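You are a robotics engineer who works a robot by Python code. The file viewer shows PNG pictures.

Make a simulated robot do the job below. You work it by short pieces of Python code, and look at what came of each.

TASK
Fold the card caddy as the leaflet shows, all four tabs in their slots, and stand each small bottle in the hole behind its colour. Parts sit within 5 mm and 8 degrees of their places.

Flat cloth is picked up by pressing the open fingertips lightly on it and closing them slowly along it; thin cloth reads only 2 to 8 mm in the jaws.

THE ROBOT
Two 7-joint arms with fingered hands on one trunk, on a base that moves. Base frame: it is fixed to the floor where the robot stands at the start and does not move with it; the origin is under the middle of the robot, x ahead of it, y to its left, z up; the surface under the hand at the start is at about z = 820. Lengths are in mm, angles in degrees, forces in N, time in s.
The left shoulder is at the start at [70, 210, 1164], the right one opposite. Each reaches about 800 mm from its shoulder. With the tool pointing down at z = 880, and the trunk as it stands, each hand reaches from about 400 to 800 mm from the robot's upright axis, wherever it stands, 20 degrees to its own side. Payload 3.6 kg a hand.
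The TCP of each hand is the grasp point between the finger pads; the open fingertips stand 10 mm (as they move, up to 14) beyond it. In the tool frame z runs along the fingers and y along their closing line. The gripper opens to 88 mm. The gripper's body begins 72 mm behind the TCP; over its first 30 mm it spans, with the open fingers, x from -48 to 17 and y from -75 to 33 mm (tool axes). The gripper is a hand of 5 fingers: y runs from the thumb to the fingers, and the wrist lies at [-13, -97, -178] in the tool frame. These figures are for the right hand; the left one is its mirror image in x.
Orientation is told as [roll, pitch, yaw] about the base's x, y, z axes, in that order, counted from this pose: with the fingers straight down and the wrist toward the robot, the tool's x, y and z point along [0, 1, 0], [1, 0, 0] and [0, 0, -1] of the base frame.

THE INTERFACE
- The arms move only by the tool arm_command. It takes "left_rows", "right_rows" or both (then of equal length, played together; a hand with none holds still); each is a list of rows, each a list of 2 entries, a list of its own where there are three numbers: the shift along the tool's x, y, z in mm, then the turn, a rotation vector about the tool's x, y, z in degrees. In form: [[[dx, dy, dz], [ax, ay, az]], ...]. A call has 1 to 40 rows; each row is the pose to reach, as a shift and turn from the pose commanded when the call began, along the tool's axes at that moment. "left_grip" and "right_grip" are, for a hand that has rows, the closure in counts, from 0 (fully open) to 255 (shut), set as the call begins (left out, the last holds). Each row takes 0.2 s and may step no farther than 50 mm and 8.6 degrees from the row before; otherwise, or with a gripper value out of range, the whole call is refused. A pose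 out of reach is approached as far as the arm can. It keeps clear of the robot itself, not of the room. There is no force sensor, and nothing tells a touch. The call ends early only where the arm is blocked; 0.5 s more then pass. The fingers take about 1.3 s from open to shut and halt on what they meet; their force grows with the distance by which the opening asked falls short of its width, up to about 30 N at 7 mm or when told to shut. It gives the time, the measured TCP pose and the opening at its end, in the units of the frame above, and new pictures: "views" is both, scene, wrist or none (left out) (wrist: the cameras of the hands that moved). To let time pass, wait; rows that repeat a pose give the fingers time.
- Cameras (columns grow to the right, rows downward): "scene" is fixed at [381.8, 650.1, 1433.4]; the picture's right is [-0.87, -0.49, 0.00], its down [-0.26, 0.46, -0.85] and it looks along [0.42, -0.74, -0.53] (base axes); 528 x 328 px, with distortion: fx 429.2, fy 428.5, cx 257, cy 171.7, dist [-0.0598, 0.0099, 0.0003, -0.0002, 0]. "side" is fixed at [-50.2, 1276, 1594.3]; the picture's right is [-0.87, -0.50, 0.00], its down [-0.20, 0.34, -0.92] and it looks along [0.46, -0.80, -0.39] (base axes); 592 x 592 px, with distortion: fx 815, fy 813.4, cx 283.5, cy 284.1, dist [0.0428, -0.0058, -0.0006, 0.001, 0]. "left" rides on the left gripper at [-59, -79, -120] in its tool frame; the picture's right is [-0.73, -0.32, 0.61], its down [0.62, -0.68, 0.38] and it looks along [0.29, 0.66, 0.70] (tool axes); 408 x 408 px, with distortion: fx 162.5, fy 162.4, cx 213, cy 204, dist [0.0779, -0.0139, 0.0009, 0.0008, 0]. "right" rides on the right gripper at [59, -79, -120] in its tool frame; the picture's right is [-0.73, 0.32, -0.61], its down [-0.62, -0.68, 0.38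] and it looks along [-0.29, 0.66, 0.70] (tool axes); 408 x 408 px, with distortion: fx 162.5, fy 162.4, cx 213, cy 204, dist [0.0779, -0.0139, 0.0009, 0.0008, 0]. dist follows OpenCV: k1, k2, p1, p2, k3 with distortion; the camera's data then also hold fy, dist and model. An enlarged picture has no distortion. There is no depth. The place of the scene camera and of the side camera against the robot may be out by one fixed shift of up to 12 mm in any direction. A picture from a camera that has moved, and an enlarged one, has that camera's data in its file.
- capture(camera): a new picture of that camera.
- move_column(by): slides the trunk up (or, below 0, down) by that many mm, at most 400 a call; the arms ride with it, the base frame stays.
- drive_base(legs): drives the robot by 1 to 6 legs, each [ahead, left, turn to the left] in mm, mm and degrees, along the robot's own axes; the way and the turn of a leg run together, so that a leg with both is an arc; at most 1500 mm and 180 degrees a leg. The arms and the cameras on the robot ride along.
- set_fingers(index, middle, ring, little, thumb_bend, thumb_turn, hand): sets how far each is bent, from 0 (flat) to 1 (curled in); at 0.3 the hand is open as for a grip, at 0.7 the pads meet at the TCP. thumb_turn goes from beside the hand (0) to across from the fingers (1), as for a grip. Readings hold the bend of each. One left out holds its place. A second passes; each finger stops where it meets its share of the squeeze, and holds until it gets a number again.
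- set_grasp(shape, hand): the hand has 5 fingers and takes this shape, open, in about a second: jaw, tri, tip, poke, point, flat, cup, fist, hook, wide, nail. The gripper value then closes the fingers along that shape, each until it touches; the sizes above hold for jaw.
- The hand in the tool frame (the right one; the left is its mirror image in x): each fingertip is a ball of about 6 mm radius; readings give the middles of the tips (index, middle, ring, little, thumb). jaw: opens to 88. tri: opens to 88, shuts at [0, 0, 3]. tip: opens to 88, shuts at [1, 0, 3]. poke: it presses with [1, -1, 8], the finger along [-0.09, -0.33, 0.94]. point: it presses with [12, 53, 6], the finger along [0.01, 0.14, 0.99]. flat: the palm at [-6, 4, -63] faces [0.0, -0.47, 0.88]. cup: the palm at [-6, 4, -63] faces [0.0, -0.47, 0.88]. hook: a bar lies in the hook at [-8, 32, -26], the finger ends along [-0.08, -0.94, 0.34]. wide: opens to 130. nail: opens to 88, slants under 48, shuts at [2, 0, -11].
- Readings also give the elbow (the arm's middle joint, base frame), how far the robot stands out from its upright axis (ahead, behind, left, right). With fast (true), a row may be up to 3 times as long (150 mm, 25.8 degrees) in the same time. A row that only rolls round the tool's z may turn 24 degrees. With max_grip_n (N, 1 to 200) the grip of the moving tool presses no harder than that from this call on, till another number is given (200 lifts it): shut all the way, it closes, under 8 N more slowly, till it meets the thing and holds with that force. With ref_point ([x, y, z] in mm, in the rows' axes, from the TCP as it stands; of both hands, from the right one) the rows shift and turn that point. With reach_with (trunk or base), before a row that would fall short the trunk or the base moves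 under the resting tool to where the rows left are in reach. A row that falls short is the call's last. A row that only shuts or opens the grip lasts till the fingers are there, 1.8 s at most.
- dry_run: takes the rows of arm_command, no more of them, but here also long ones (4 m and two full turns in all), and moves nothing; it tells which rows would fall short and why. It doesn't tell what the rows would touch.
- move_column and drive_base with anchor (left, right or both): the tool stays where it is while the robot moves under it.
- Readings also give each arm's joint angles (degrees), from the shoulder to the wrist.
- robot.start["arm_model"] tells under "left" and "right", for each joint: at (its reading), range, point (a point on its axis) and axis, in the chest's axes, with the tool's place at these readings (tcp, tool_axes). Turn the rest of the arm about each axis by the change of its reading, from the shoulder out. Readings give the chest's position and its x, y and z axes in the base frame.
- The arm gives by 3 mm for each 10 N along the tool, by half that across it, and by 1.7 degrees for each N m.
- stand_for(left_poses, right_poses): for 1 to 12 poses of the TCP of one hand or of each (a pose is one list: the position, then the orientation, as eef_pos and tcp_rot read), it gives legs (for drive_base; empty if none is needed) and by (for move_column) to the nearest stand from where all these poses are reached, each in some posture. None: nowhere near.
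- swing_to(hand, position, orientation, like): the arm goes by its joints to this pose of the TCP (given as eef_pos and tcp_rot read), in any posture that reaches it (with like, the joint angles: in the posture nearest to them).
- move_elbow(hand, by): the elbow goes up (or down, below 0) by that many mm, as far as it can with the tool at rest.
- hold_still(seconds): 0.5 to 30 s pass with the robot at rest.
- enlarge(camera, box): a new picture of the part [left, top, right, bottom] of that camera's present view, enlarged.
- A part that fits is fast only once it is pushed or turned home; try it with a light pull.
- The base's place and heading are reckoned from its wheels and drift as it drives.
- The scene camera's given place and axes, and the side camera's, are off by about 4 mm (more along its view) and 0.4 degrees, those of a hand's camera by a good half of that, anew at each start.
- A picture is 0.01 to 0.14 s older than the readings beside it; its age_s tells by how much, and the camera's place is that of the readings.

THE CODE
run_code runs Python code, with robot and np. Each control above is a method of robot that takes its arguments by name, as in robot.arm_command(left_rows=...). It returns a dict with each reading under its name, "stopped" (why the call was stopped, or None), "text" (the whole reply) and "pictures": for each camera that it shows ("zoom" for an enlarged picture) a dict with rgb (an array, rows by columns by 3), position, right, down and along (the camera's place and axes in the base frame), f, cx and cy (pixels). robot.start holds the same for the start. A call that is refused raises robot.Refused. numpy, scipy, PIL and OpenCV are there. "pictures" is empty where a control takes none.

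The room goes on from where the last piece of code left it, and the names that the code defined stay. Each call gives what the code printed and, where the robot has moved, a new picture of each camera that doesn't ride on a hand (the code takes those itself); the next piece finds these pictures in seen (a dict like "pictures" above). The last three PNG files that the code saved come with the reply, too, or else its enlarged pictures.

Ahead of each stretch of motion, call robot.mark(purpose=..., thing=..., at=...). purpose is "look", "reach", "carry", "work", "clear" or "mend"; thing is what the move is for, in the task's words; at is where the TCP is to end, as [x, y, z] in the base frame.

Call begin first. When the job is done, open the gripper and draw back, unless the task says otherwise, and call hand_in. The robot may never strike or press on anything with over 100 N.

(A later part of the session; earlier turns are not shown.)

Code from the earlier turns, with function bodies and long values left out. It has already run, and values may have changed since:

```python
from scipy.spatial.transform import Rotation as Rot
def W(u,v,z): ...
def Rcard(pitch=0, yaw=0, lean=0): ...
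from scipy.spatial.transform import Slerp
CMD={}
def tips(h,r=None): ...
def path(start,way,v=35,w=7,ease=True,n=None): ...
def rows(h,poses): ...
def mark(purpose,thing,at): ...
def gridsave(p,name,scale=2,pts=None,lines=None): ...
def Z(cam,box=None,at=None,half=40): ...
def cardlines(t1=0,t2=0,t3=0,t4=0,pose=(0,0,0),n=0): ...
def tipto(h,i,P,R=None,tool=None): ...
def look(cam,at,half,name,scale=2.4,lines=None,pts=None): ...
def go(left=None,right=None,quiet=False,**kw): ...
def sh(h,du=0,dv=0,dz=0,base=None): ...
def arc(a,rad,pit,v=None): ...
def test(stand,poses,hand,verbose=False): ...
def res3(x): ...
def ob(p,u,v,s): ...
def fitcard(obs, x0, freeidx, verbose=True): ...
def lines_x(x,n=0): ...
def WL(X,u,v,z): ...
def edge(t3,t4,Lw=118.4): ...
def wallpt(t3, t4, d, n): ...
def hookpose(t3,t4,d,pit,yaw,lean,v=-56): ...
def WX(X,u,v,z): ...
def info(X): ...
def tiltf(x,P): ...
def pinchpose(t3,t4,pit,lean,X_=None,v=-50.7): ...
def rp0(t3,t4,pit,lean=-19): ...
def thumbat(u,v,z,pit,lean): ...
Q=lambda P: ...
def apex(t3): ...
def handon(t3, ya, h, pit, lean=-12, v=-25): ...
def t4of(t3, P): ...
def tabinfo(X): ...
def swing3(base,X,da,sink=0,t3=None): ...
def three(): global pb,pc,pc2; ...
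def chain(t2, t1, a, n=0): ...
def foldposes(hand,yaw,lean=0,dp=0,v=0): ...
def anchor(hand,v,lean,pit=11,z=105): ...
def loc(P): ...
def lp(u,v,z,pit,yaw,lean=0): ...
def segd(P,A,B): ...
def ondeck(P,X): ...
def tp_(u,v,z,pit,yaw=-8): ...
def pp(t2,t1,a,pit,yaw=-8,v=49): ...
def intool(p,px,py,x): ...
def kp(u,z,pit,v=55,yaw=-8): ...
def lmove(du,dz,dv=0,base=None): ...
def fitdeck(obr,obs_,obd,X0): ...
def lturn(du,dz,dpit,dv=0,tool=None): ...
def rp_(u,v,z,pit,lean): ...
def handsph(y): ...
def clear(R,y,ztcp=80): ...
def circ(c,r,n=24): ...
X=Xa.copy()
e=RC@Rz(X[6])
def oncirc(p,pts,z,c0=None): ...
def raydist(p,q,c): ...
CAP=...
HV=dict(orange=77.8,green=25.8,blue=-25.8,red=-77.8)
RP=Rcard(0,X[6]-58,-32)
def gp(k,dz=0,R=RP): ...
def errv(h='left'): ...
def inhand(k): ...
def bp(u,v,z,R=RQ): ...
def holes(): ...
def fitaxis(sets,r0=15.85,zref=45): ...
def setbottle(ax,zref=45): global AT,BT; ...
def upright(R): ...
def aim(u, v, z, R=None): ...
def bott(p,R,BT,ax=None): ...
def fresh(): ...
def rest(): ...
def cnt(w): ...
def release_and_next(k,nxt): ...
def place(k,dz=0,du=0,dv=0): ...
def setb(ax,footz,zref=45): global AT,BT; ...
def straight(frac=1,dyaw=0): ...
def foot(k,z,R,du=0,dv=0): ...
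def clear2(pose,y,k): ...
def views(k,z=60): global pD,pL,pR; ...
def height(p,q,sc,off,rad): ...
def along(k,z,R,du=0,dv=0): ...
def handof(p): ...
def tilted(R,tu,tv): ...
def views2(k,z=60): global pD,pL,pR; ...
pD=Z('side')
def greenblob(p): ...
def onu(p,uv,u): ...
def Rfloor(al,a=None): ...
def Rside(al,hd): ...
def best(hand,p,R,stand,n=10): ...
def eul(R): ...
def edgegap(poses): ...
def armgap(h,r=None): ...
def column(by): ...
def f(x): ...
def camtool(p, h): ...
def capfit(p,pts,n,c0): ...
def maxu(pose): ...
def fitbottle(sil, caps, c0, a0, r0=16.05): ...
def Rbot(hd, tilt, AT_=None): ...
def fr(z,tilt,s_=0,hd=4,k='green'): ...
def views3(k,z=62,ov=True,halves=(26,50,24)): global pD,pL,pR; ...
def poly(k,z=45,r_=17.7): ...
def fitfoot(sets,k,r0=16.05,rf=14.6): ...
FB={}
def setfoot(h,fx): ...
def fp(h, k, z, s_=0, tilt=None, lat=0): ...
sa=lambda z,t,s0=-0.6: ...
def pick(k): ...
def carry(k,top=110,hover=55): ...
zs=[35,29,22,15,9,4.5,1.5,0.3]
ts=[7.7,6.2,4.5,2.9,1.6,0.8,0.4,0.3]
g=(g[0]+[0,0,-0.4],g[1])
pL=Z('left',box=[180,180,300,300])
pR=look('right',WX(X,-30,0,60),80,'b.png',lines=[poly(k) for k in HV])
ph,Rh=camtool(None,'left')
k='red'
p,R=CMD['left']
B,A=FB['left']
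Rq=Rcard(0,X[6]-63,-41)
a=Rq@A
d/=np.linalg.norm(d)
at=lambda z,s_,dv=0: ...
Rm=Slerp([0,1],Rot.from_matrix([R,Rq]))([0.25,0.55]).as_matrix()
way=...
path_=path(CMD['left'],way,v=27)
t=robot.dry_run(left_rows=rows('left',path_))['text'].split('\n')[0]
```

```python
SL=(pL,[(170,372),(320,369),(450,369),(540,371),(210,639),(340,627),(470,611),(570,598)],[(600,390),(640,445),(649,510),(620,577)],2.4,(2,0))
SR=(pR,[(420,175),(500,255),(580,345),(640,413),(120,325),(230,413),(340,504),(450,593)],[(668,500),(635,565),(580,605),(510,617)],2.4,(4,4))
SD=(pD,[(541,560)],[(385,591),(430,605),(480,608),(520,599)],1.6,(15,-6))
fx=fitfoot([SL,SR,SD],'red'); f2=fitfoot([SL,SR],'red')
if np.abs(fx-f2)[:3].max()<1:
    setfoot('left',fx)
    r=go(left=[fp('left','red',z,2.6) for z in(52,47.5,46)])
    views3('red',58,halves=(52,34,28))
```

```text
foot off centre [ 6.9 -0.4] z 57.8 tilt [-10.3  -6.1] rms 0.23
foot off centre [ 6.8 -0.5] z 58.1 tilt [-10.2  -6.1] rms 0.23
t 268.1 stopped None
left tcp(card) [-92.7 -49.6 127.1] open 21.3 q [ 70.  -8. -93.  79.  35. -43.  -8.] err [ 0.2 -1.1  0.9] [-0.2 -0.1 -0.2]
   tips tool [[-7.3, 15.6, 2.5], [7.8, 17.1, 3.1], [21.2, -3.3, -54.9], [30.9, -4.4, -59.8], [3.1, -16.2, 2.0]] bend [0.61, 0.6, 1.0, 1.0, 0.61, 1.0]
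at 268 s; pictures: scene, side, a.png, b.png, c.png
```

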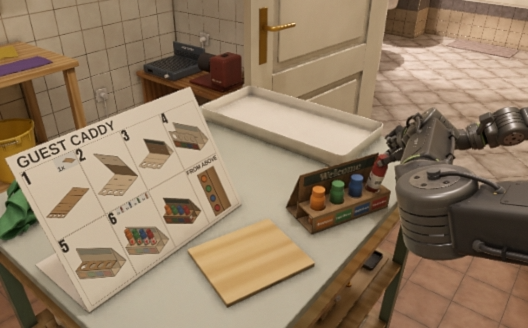

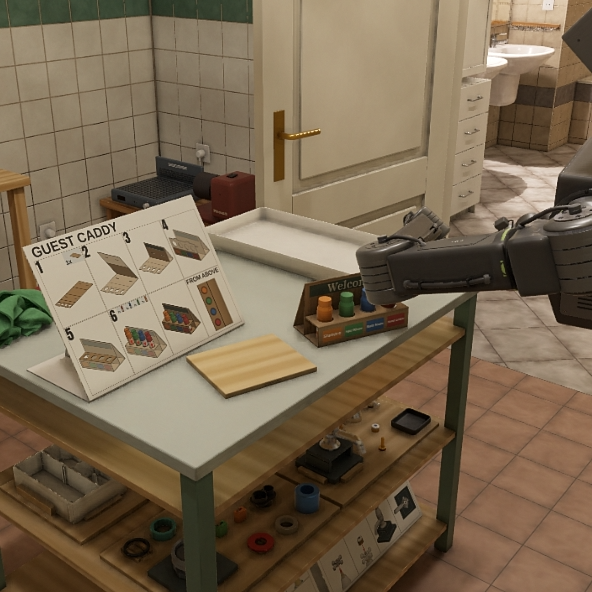

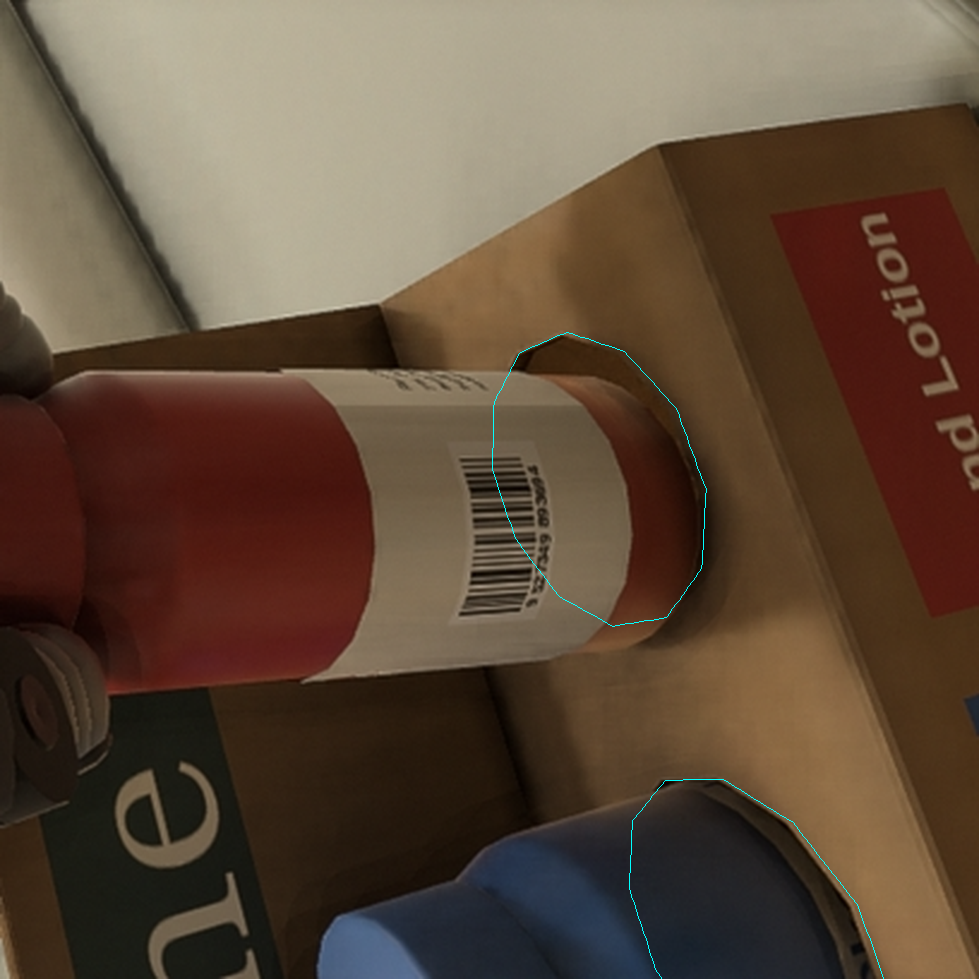

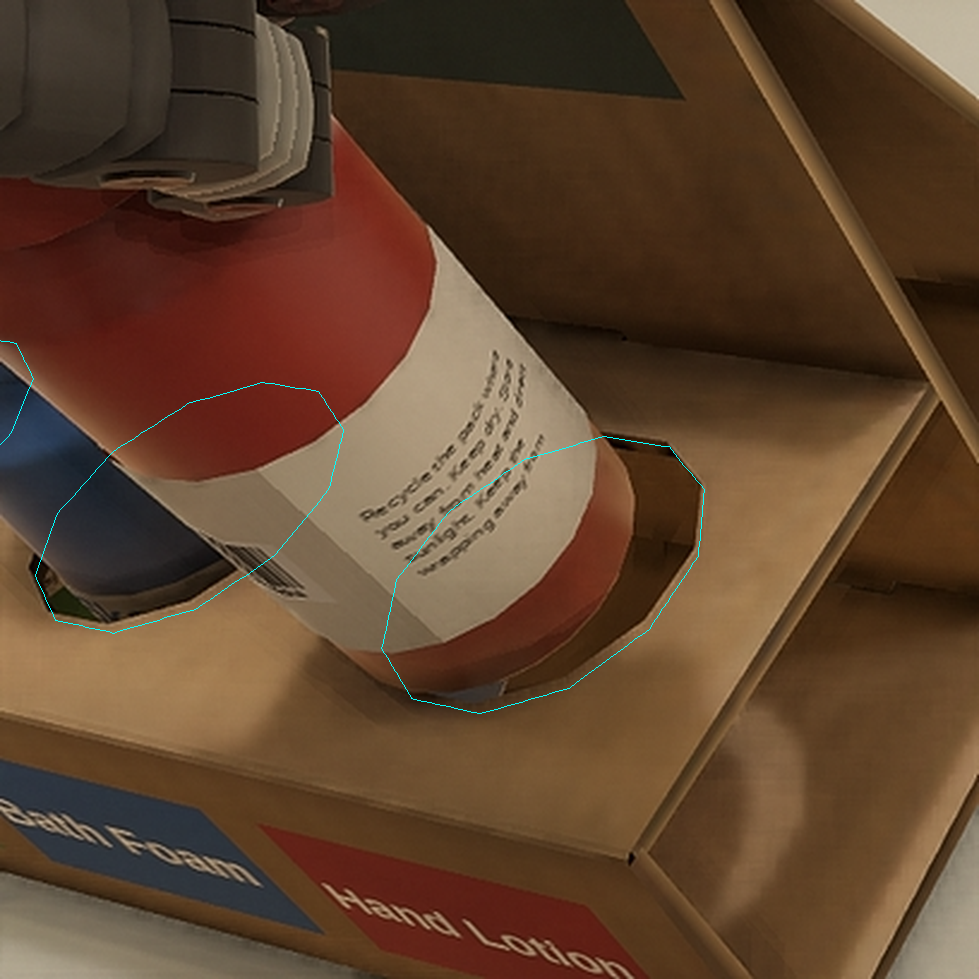

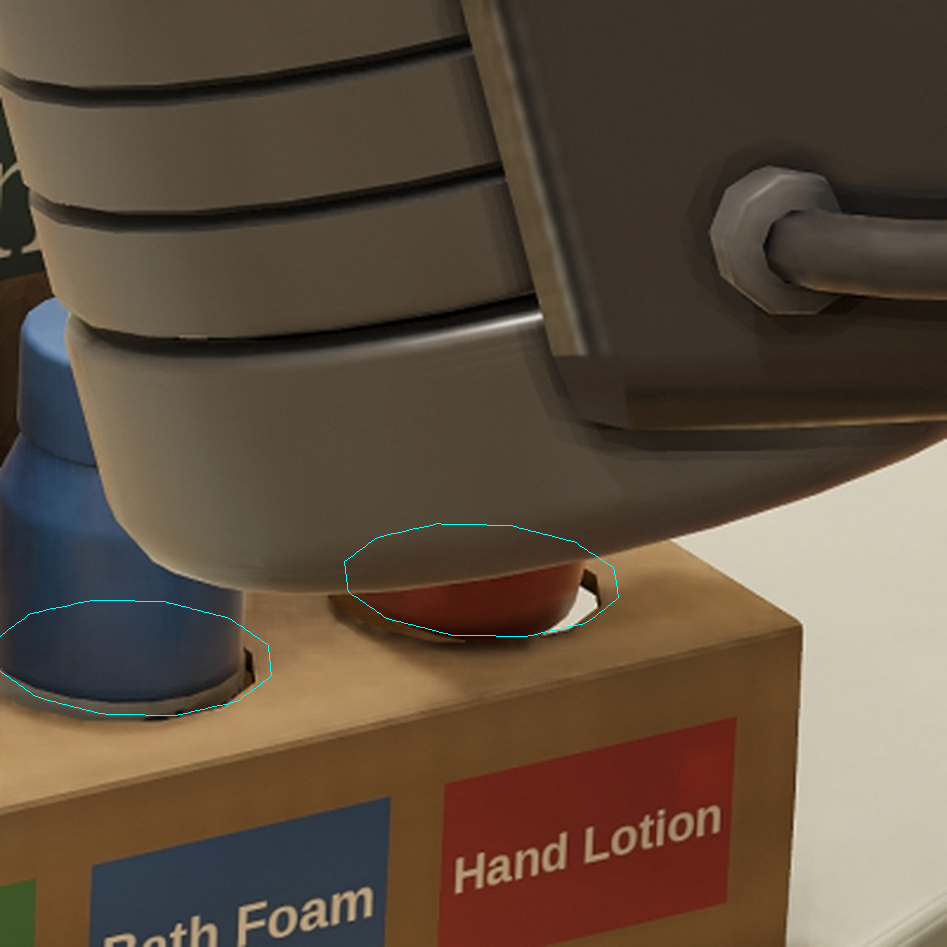

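```python
SL=(pL,[(110,371),(270,371),(420,369),(540,373),(140,692),(300,682),(450,668),(570,655)],[(630,390),(675,445),(697,520),(690,590),(655,637)],2.4,(1,-1))
SR=(pR,[(345,130),(430,227),(520,333),(595,424),(20,378),(110,455),(230,559),(345,652)],[(634,510),(610,592),(560,648),(490,684),(430,692)],2.4,(5,6))
SD=(pD,[(582,575)],[(400,612),(450,628),(510,635),(560,622)],1.6,(17,-7))
fx=fitfoot([SL,SR,SD],'red'); f2=fitfoot([SL,SR],'red')
pL2=look('left',WX(X,-38,-72,45),22,'a.png'); pR2=look('right',WX(X,-36,-77.8,45),18,'b.png'); pS2=look('scene',WX(X,-30,-77.8,52),14,'c.png')
```

```text
foot off centre [-1.8  3.5] z 47.7 tilt [-7.6 -7.2] rms 0.18
foot off centre [-1.7  3.6] z 47.5 tilt [-7.8 -7.2] rms 0.16
at 268 s; pictures: a.png, b.png, c.png
```

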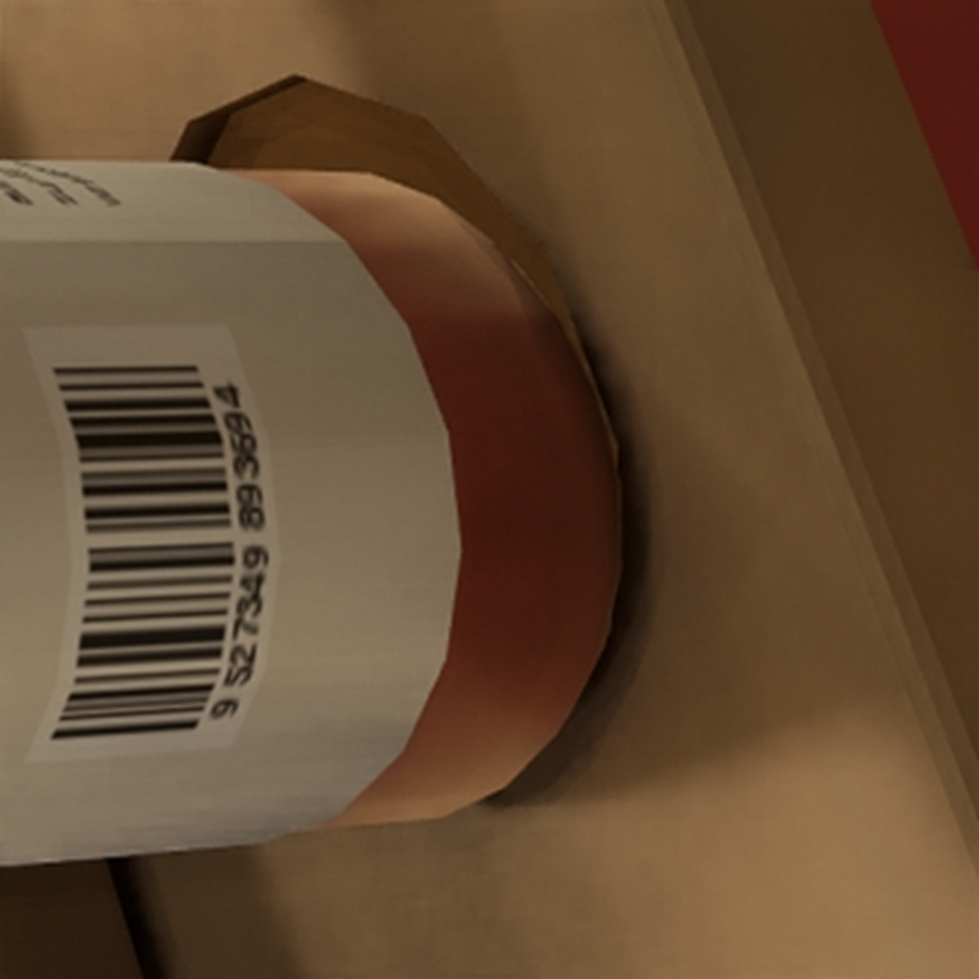

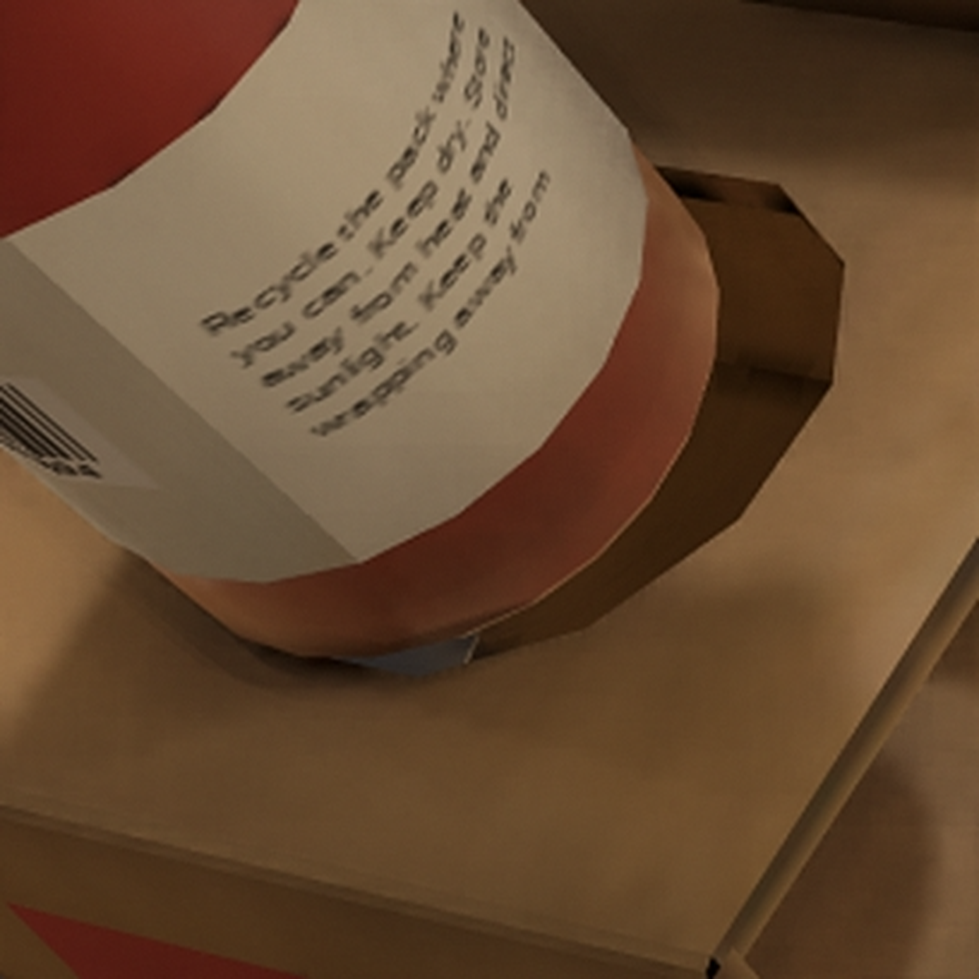

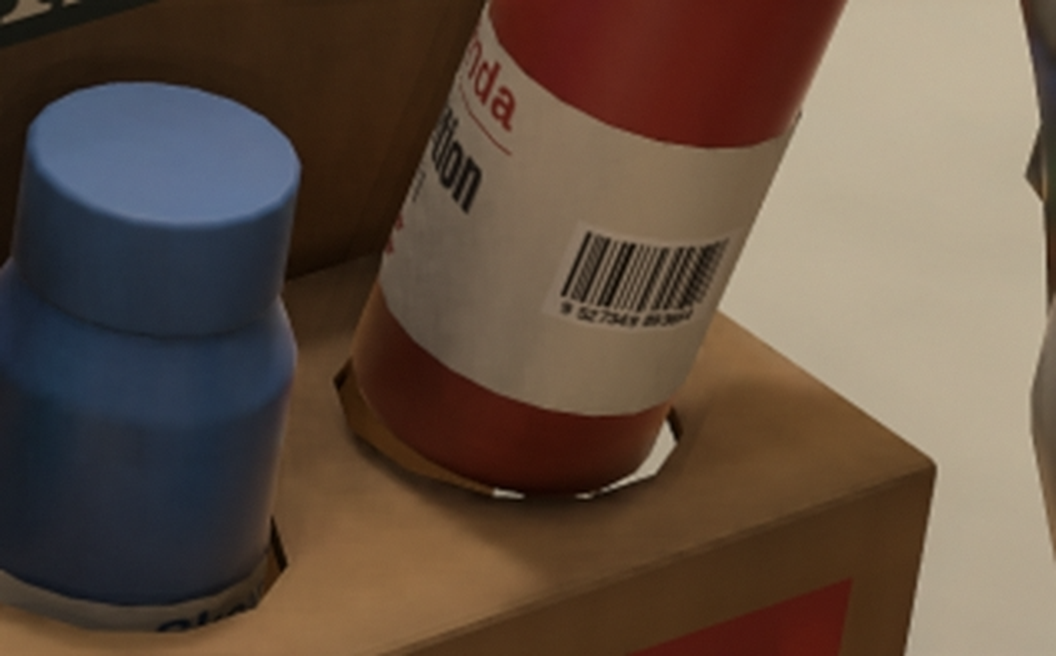

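```python
p,R=CMD['left']
mark('mend','red bottle',p+[0,0,2.5])
r=go(left=[(p+[0,0,2.8],R),(p+[0,0,2.6]+e@[2.0,-1.1,0],R)])
views3('red',58,halves=(52,34,28))
```

```text
t 269.0 stopped None
left tcp(card) [-92.7 -51.  128.7] open 21.3 q [ 71.  -8. -93.  79.  35. -43.  -8.] err [-1.3 -0.8 -0.1] [-0.2  0.1 -0.1]
   tips tool [[-7.3, 15.6, 2.5], [8.5, 15.7, 2.3], [21.2, -3.3, -54.9], [30.9, -4.4, -59.8], [1.2, -16.9, 1.6]] bend [0.61, 0.61, 1.0, 1.0, 0.61, 1.0]
at 269 s; pictures: scene, side, a.png, b.png, c.png
```

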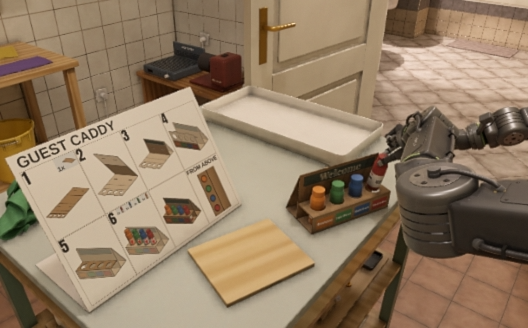

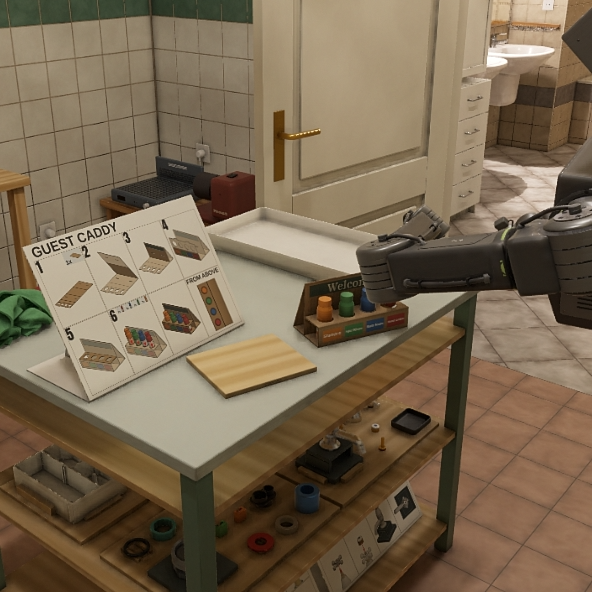

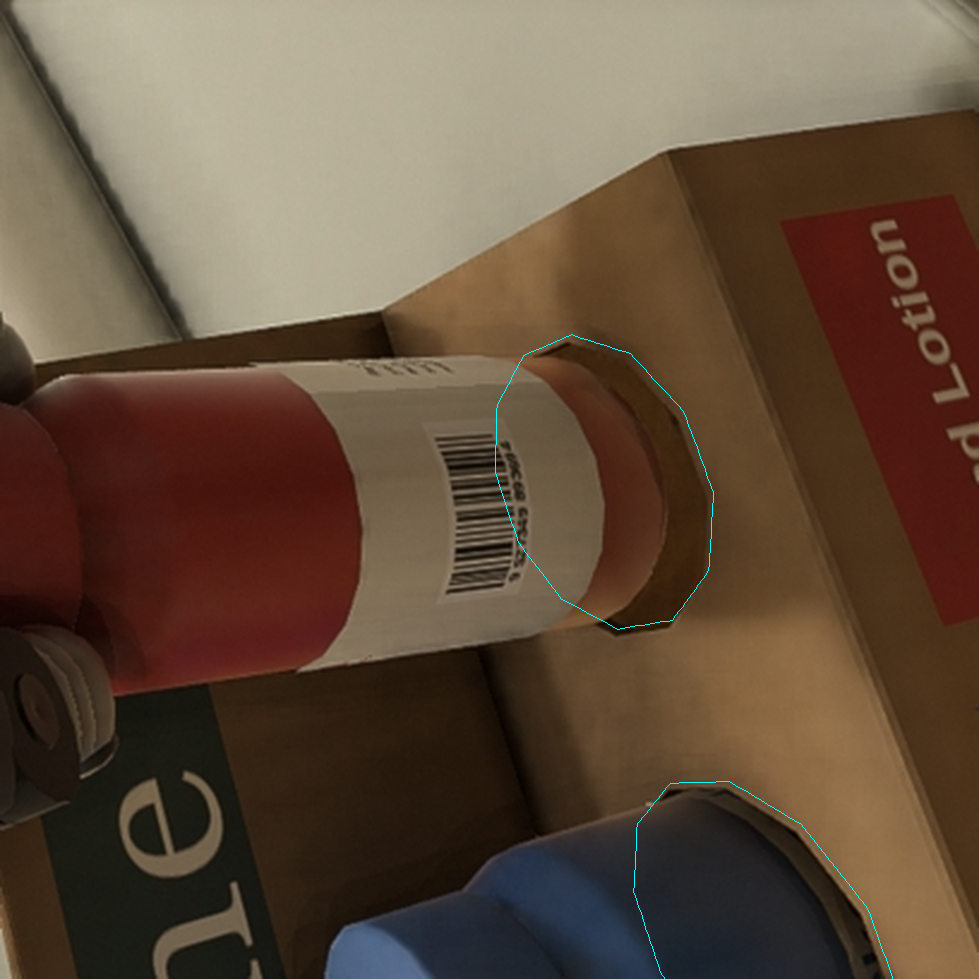

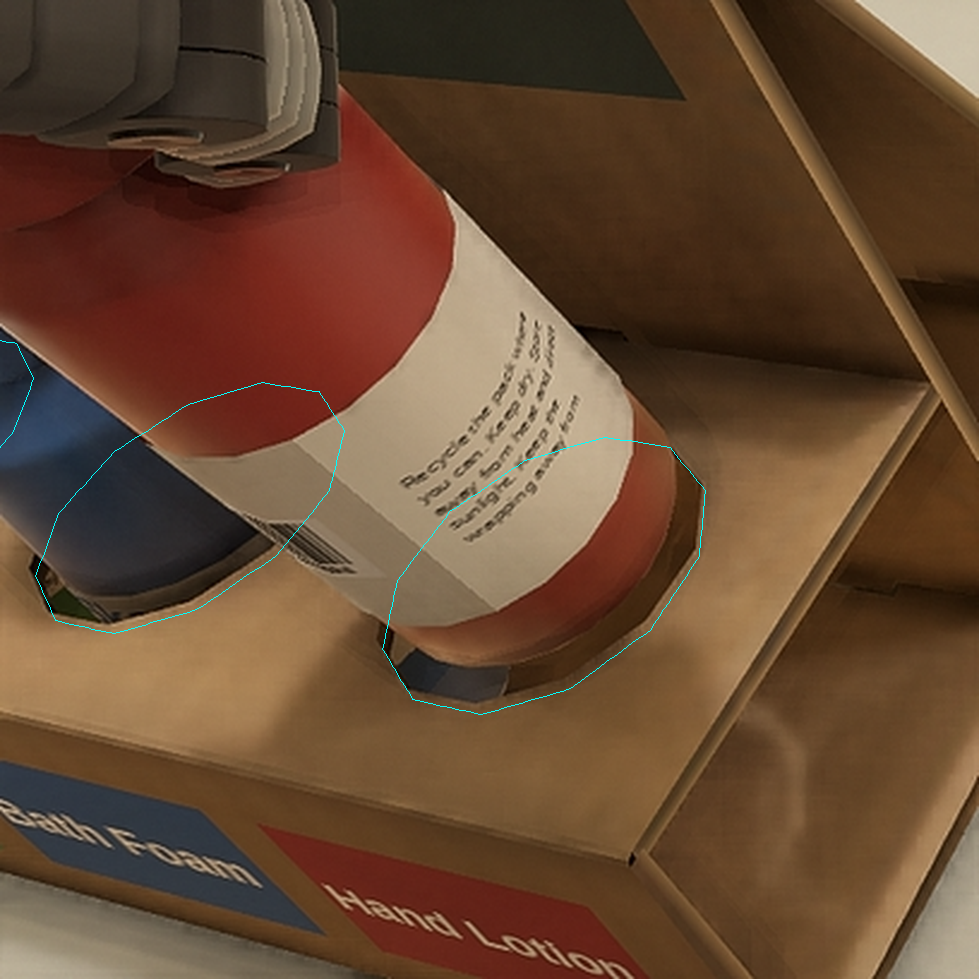

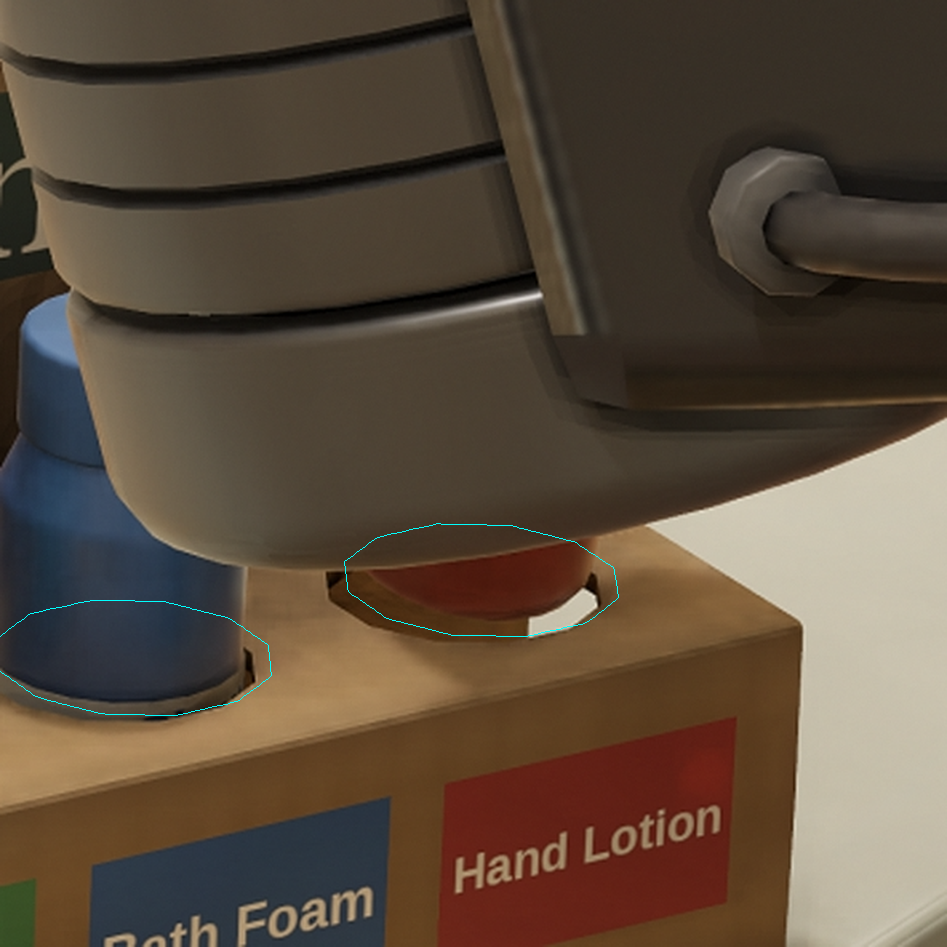

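```python
SL=(pL,[(90,374),(240,366),(400,358),(500,357),(150,690),(290,671),(420,654),(550,632)],[(600,378),(645,430),(666,510),(652,578),(615,615)],2.4,(1,-4))
SR=(pR,[(355,98),(445,190),(540,292),(625,384),(20,343),(140,434),(260,532),(390,628)],[(675,490),(655,565),(600,625),(530,657),(470,666)],2.4,(5,6))
SD=(pD,[(592,550)],[(400,597),(450,613),(510,619),(560,606)],1.6,(17,-7))
fx=fitfoot([SL,SR,SD],'red'); f2=fitfoot([SL,SR],'red')
```

```text
foot off centre [ 2.  -0.4] z 48.3 tilt [-9.5 -4.4] rms 0.19
foot off centre [ 1.8 -0.5] z 48.5 tilt [-9.4 -4.3] rms 0.18
at 269 s; pictures: none, as the robot has not moved
```

```python
p,R=CMD['left']
mark('carry','red bottle',WX(X,-30.3,HV['red'],86))
r=go(left=[(p+e@[0,0.4,-1.4],R),(p+e@[0,0.5,-2.9],R)])
views3('red',58,halves=(52,34,28))
```

```text
t 269.7 stopped None
left tcp(card) [-90.1 -49.9 127. ] open 21.3 q [ 70.  -8. -93.  78.  35. -42.  -9.] err [ 1.2 -0.1  1.1] [-0.2  0.1 -0.1]
   tips tool [[-7.3, 15.6, 2.5], [8.5, 15.7, 2.3], [21.2, -3.3, -54.9], [30.9, -4.4, -59.8], [1.2, -16.9, 1.6]] bend [0.61, 0.61, 1.0, 1.0, 0.61, 1.0]
at 270 s; pictures: scene, side, a.png, b.png, c.png
```

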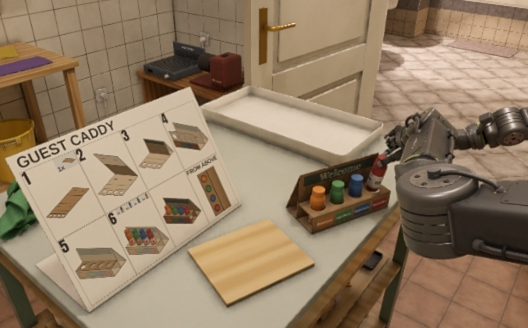

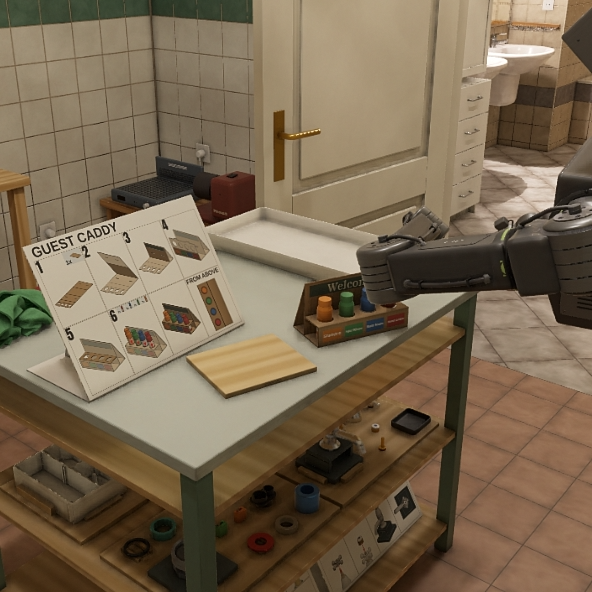

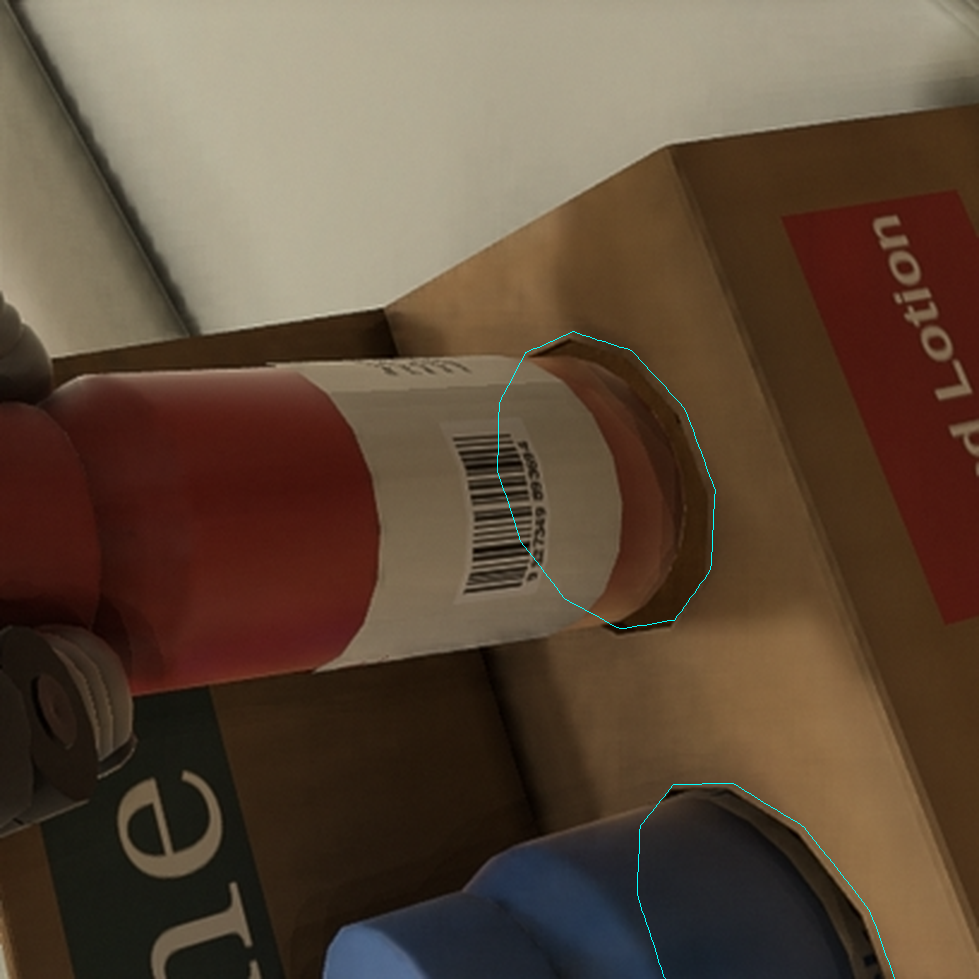

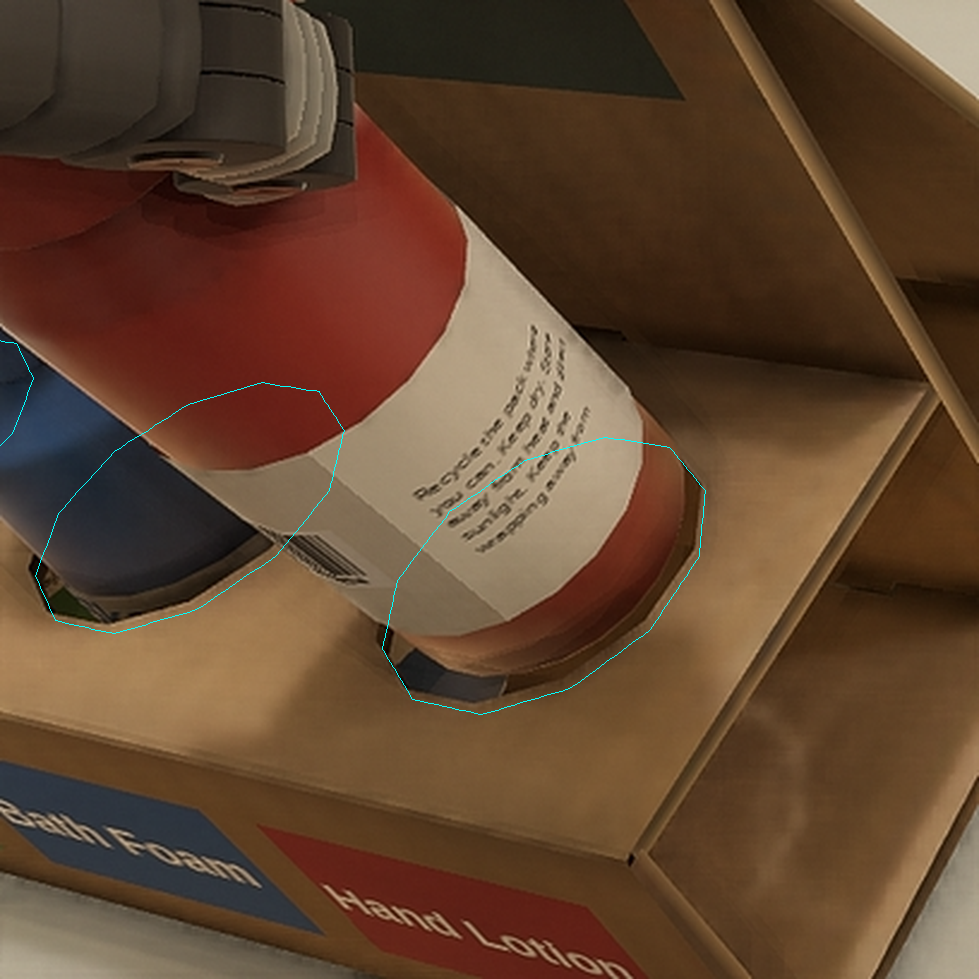

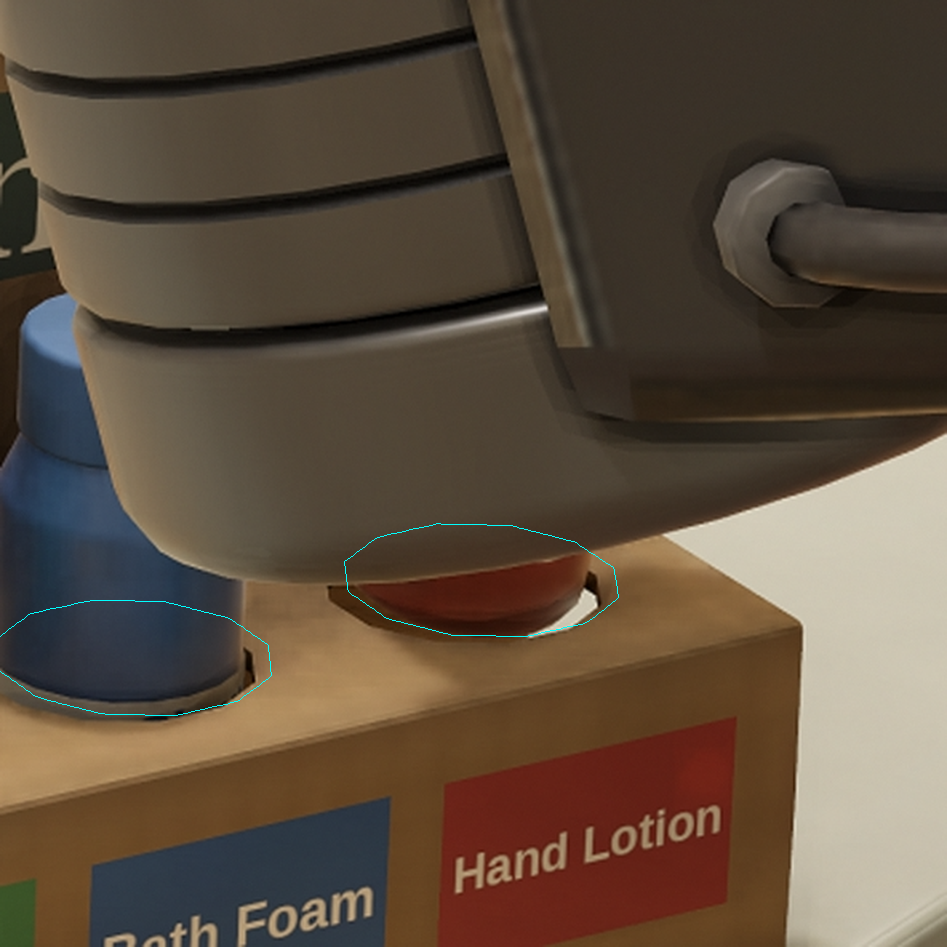

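```python
SL=(pL,[(110,373),(255,366),(415,358),(515,357),(165,690),(305,671),(435,654),(565,632)],[(615,378),(662,430),(682,510),(668,578),(630,615)],2.4,(2,-4))
SR=(pR,[(370,117),(460,209),(550,303),(630,389),(20,346),(155,447),(270,540),(400,636)],[(684,500),(665,575),(610,636),(540,668),(480,675)],2.4,(5,6))
SD=(pD,[(588,565)],[(400,610),(450,626),(510,632),(560,617)],1.6,(17,-7))
fx=fitfoot([SL,SR,SD],'red'); f2=fitfoot([SL,SR],'red')
if np.linalg.norm(fx[:2]-[-30.3+1.8,HV['red']+0.6])<1.6 and 44<fx[2]<47:
    setfoot('left',fx)
    r=go(left=[fp('left','red',45.4,0.3),fp('left','red',44.8,-0.6)]+[fp('left','red',z,sa(z,10.3,-0.5)) for z in(42.5,39.5)])
    views3('red',58,halves=(52,34,28))
```

```text
foot off centre [ 2.3 -0.1] z 46.2 tilt [-9.5 -4.3] rms 0.2
foot off centre [ 2.4 -0.1] z 46.0 tilt [-9.6 -4.4] rms 0.2
t 270.8 stopped None
left tcp(card) [-93.3 -49.2 120.2] open 21.3 q [ 69.  -8. -93.  78.  34. -42.  -8.] err [-0.2 -0.4  1. ] [-0.2  0.1 -0.1]
   tips tool [[-7.3, 15.6, 2.5], [8.5, 15.7, 2.3], [21.2, -3.3, -54.9], [30.9, -4.4, -59.8], [1.2, -16.9, 1.6]] bend [0.61, 0.61, 1.0, 1.0, 0.61, 1.0]
at 271 s; pictures: scene, side, a.png, b.png, c.png
```

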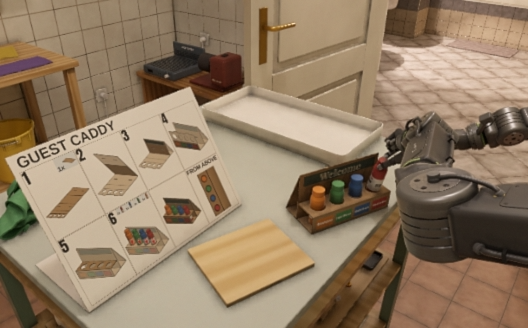

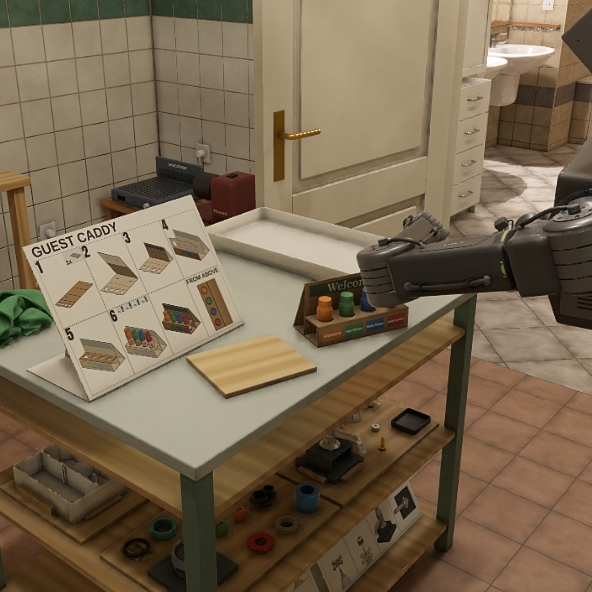

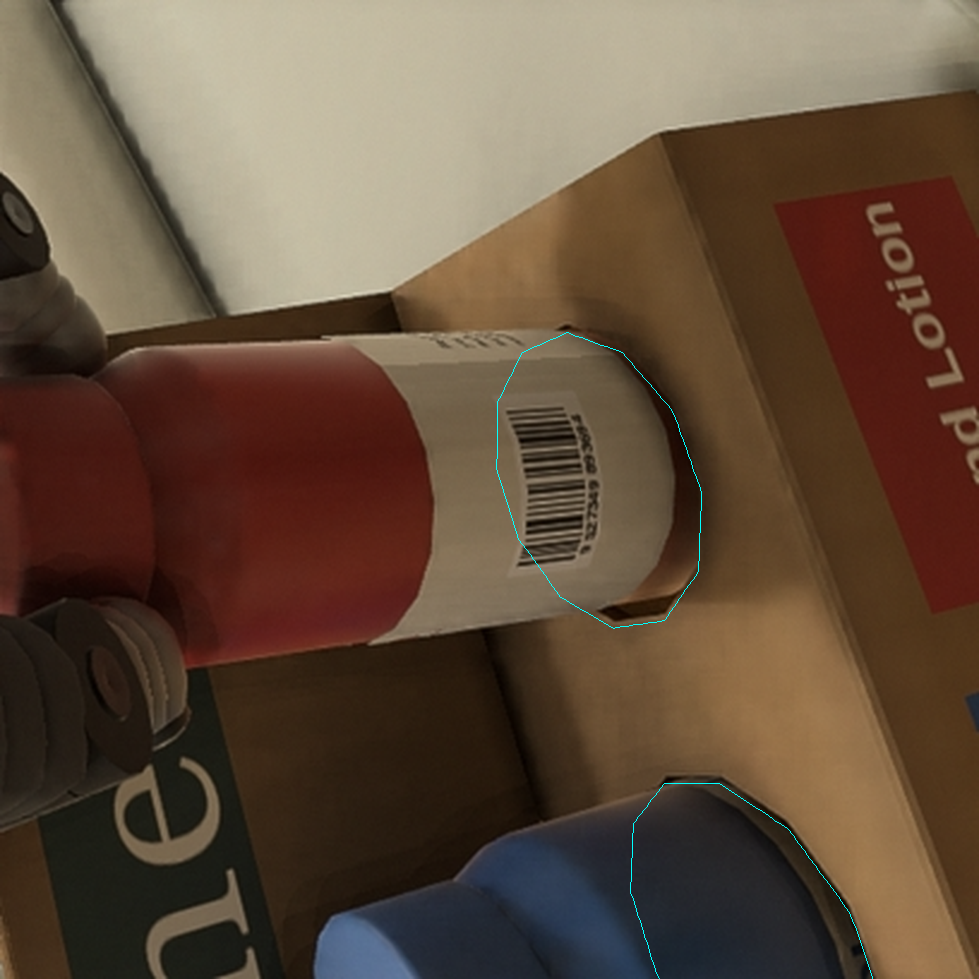

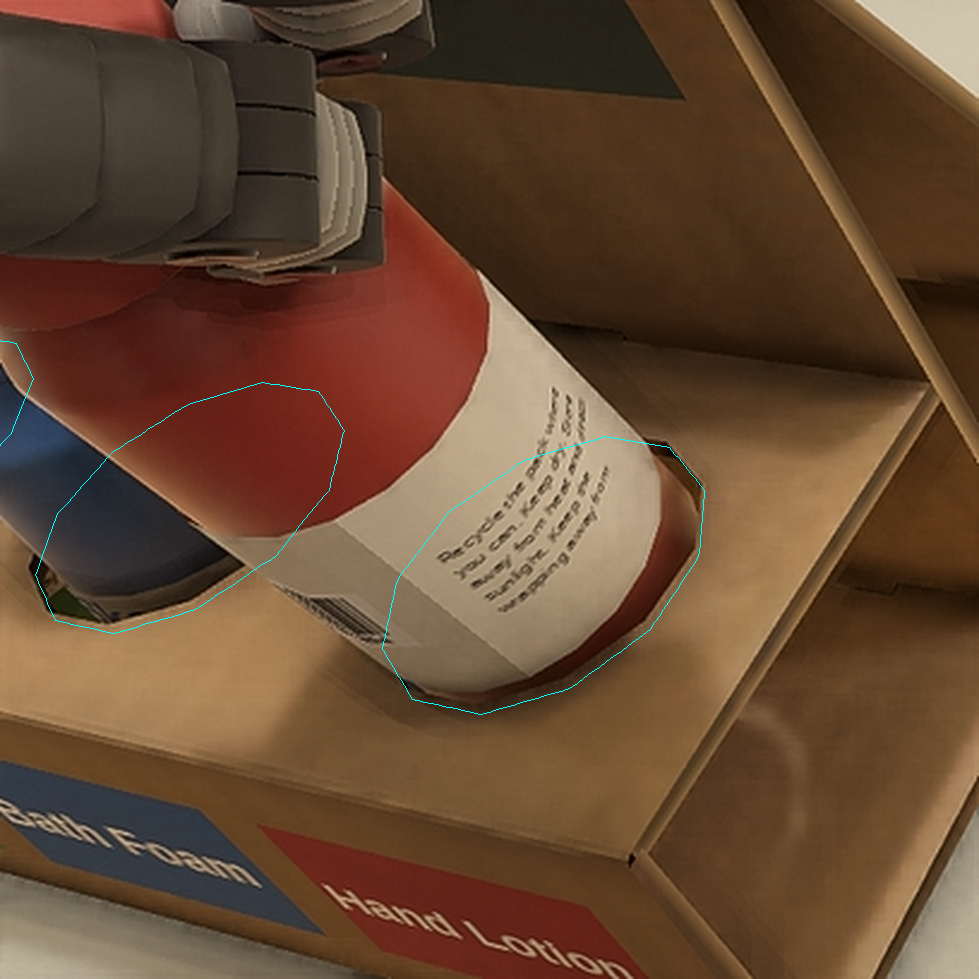

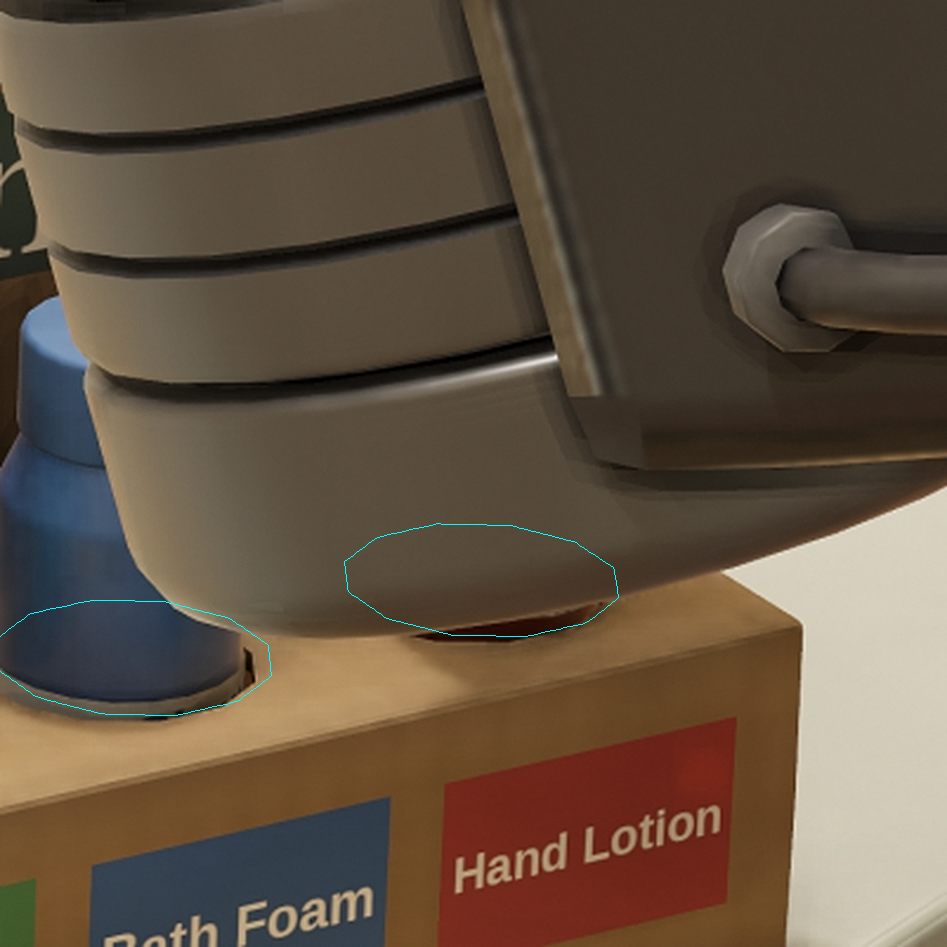

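```python
zs=[35,29,22,15,9,4.5,1.6,0.5]; ts=[9.1,7.3,5.3,3.4,1.9,0.9,0.5,0.4]
a=[fp('left','red',z,sa(z,t,0.0),tilt=t) for z,t in zip(zs,ts)]; a=[(p+e[:,1]*0.4,R) for p,R in a]
print(clear2(a[-1],16,'red'),clear2(a[-1],22,'red'),loc(a[-1][0]))
t=robot.dry_run(left_rows=rows('left',a))['text'].split('\n')[0]; print(t)
if 'every row' in t:
    r=go(left=a)
    views3('red',66,halves=(70,48,40))
```

```text
(np.float64(10.2), array([ 9., 16.,  3.]), np.float64(17.4)) (np.float64(7.5), array([ 9., 22.,  3.]), np.float64(13.3)) [[-33.6 -77.2  82. ]]
every row is in reach
t 272.9 stopped None
left tcp(card) [-78.5 -50.3  82.5] open 21.3 q [ 69. -12. -94.  64.  55. -37. -22.] err [ 0.3 -2.4  0.5] [-0.1  0.1 -0.2]
   tips tool [[-7.3, 15.6, 2.5], [8.2, 17.2, 2.6], [21.2, -3.3, -54.9], [30.9, -4.4, -59.8], [2.1, -15.7, 1.6]] bend [0.61, 0.6, 1.0, 1.0, 0.61, 1.0]
at 273 s; pictures: scene, side, a.png, b.png, c.png
```

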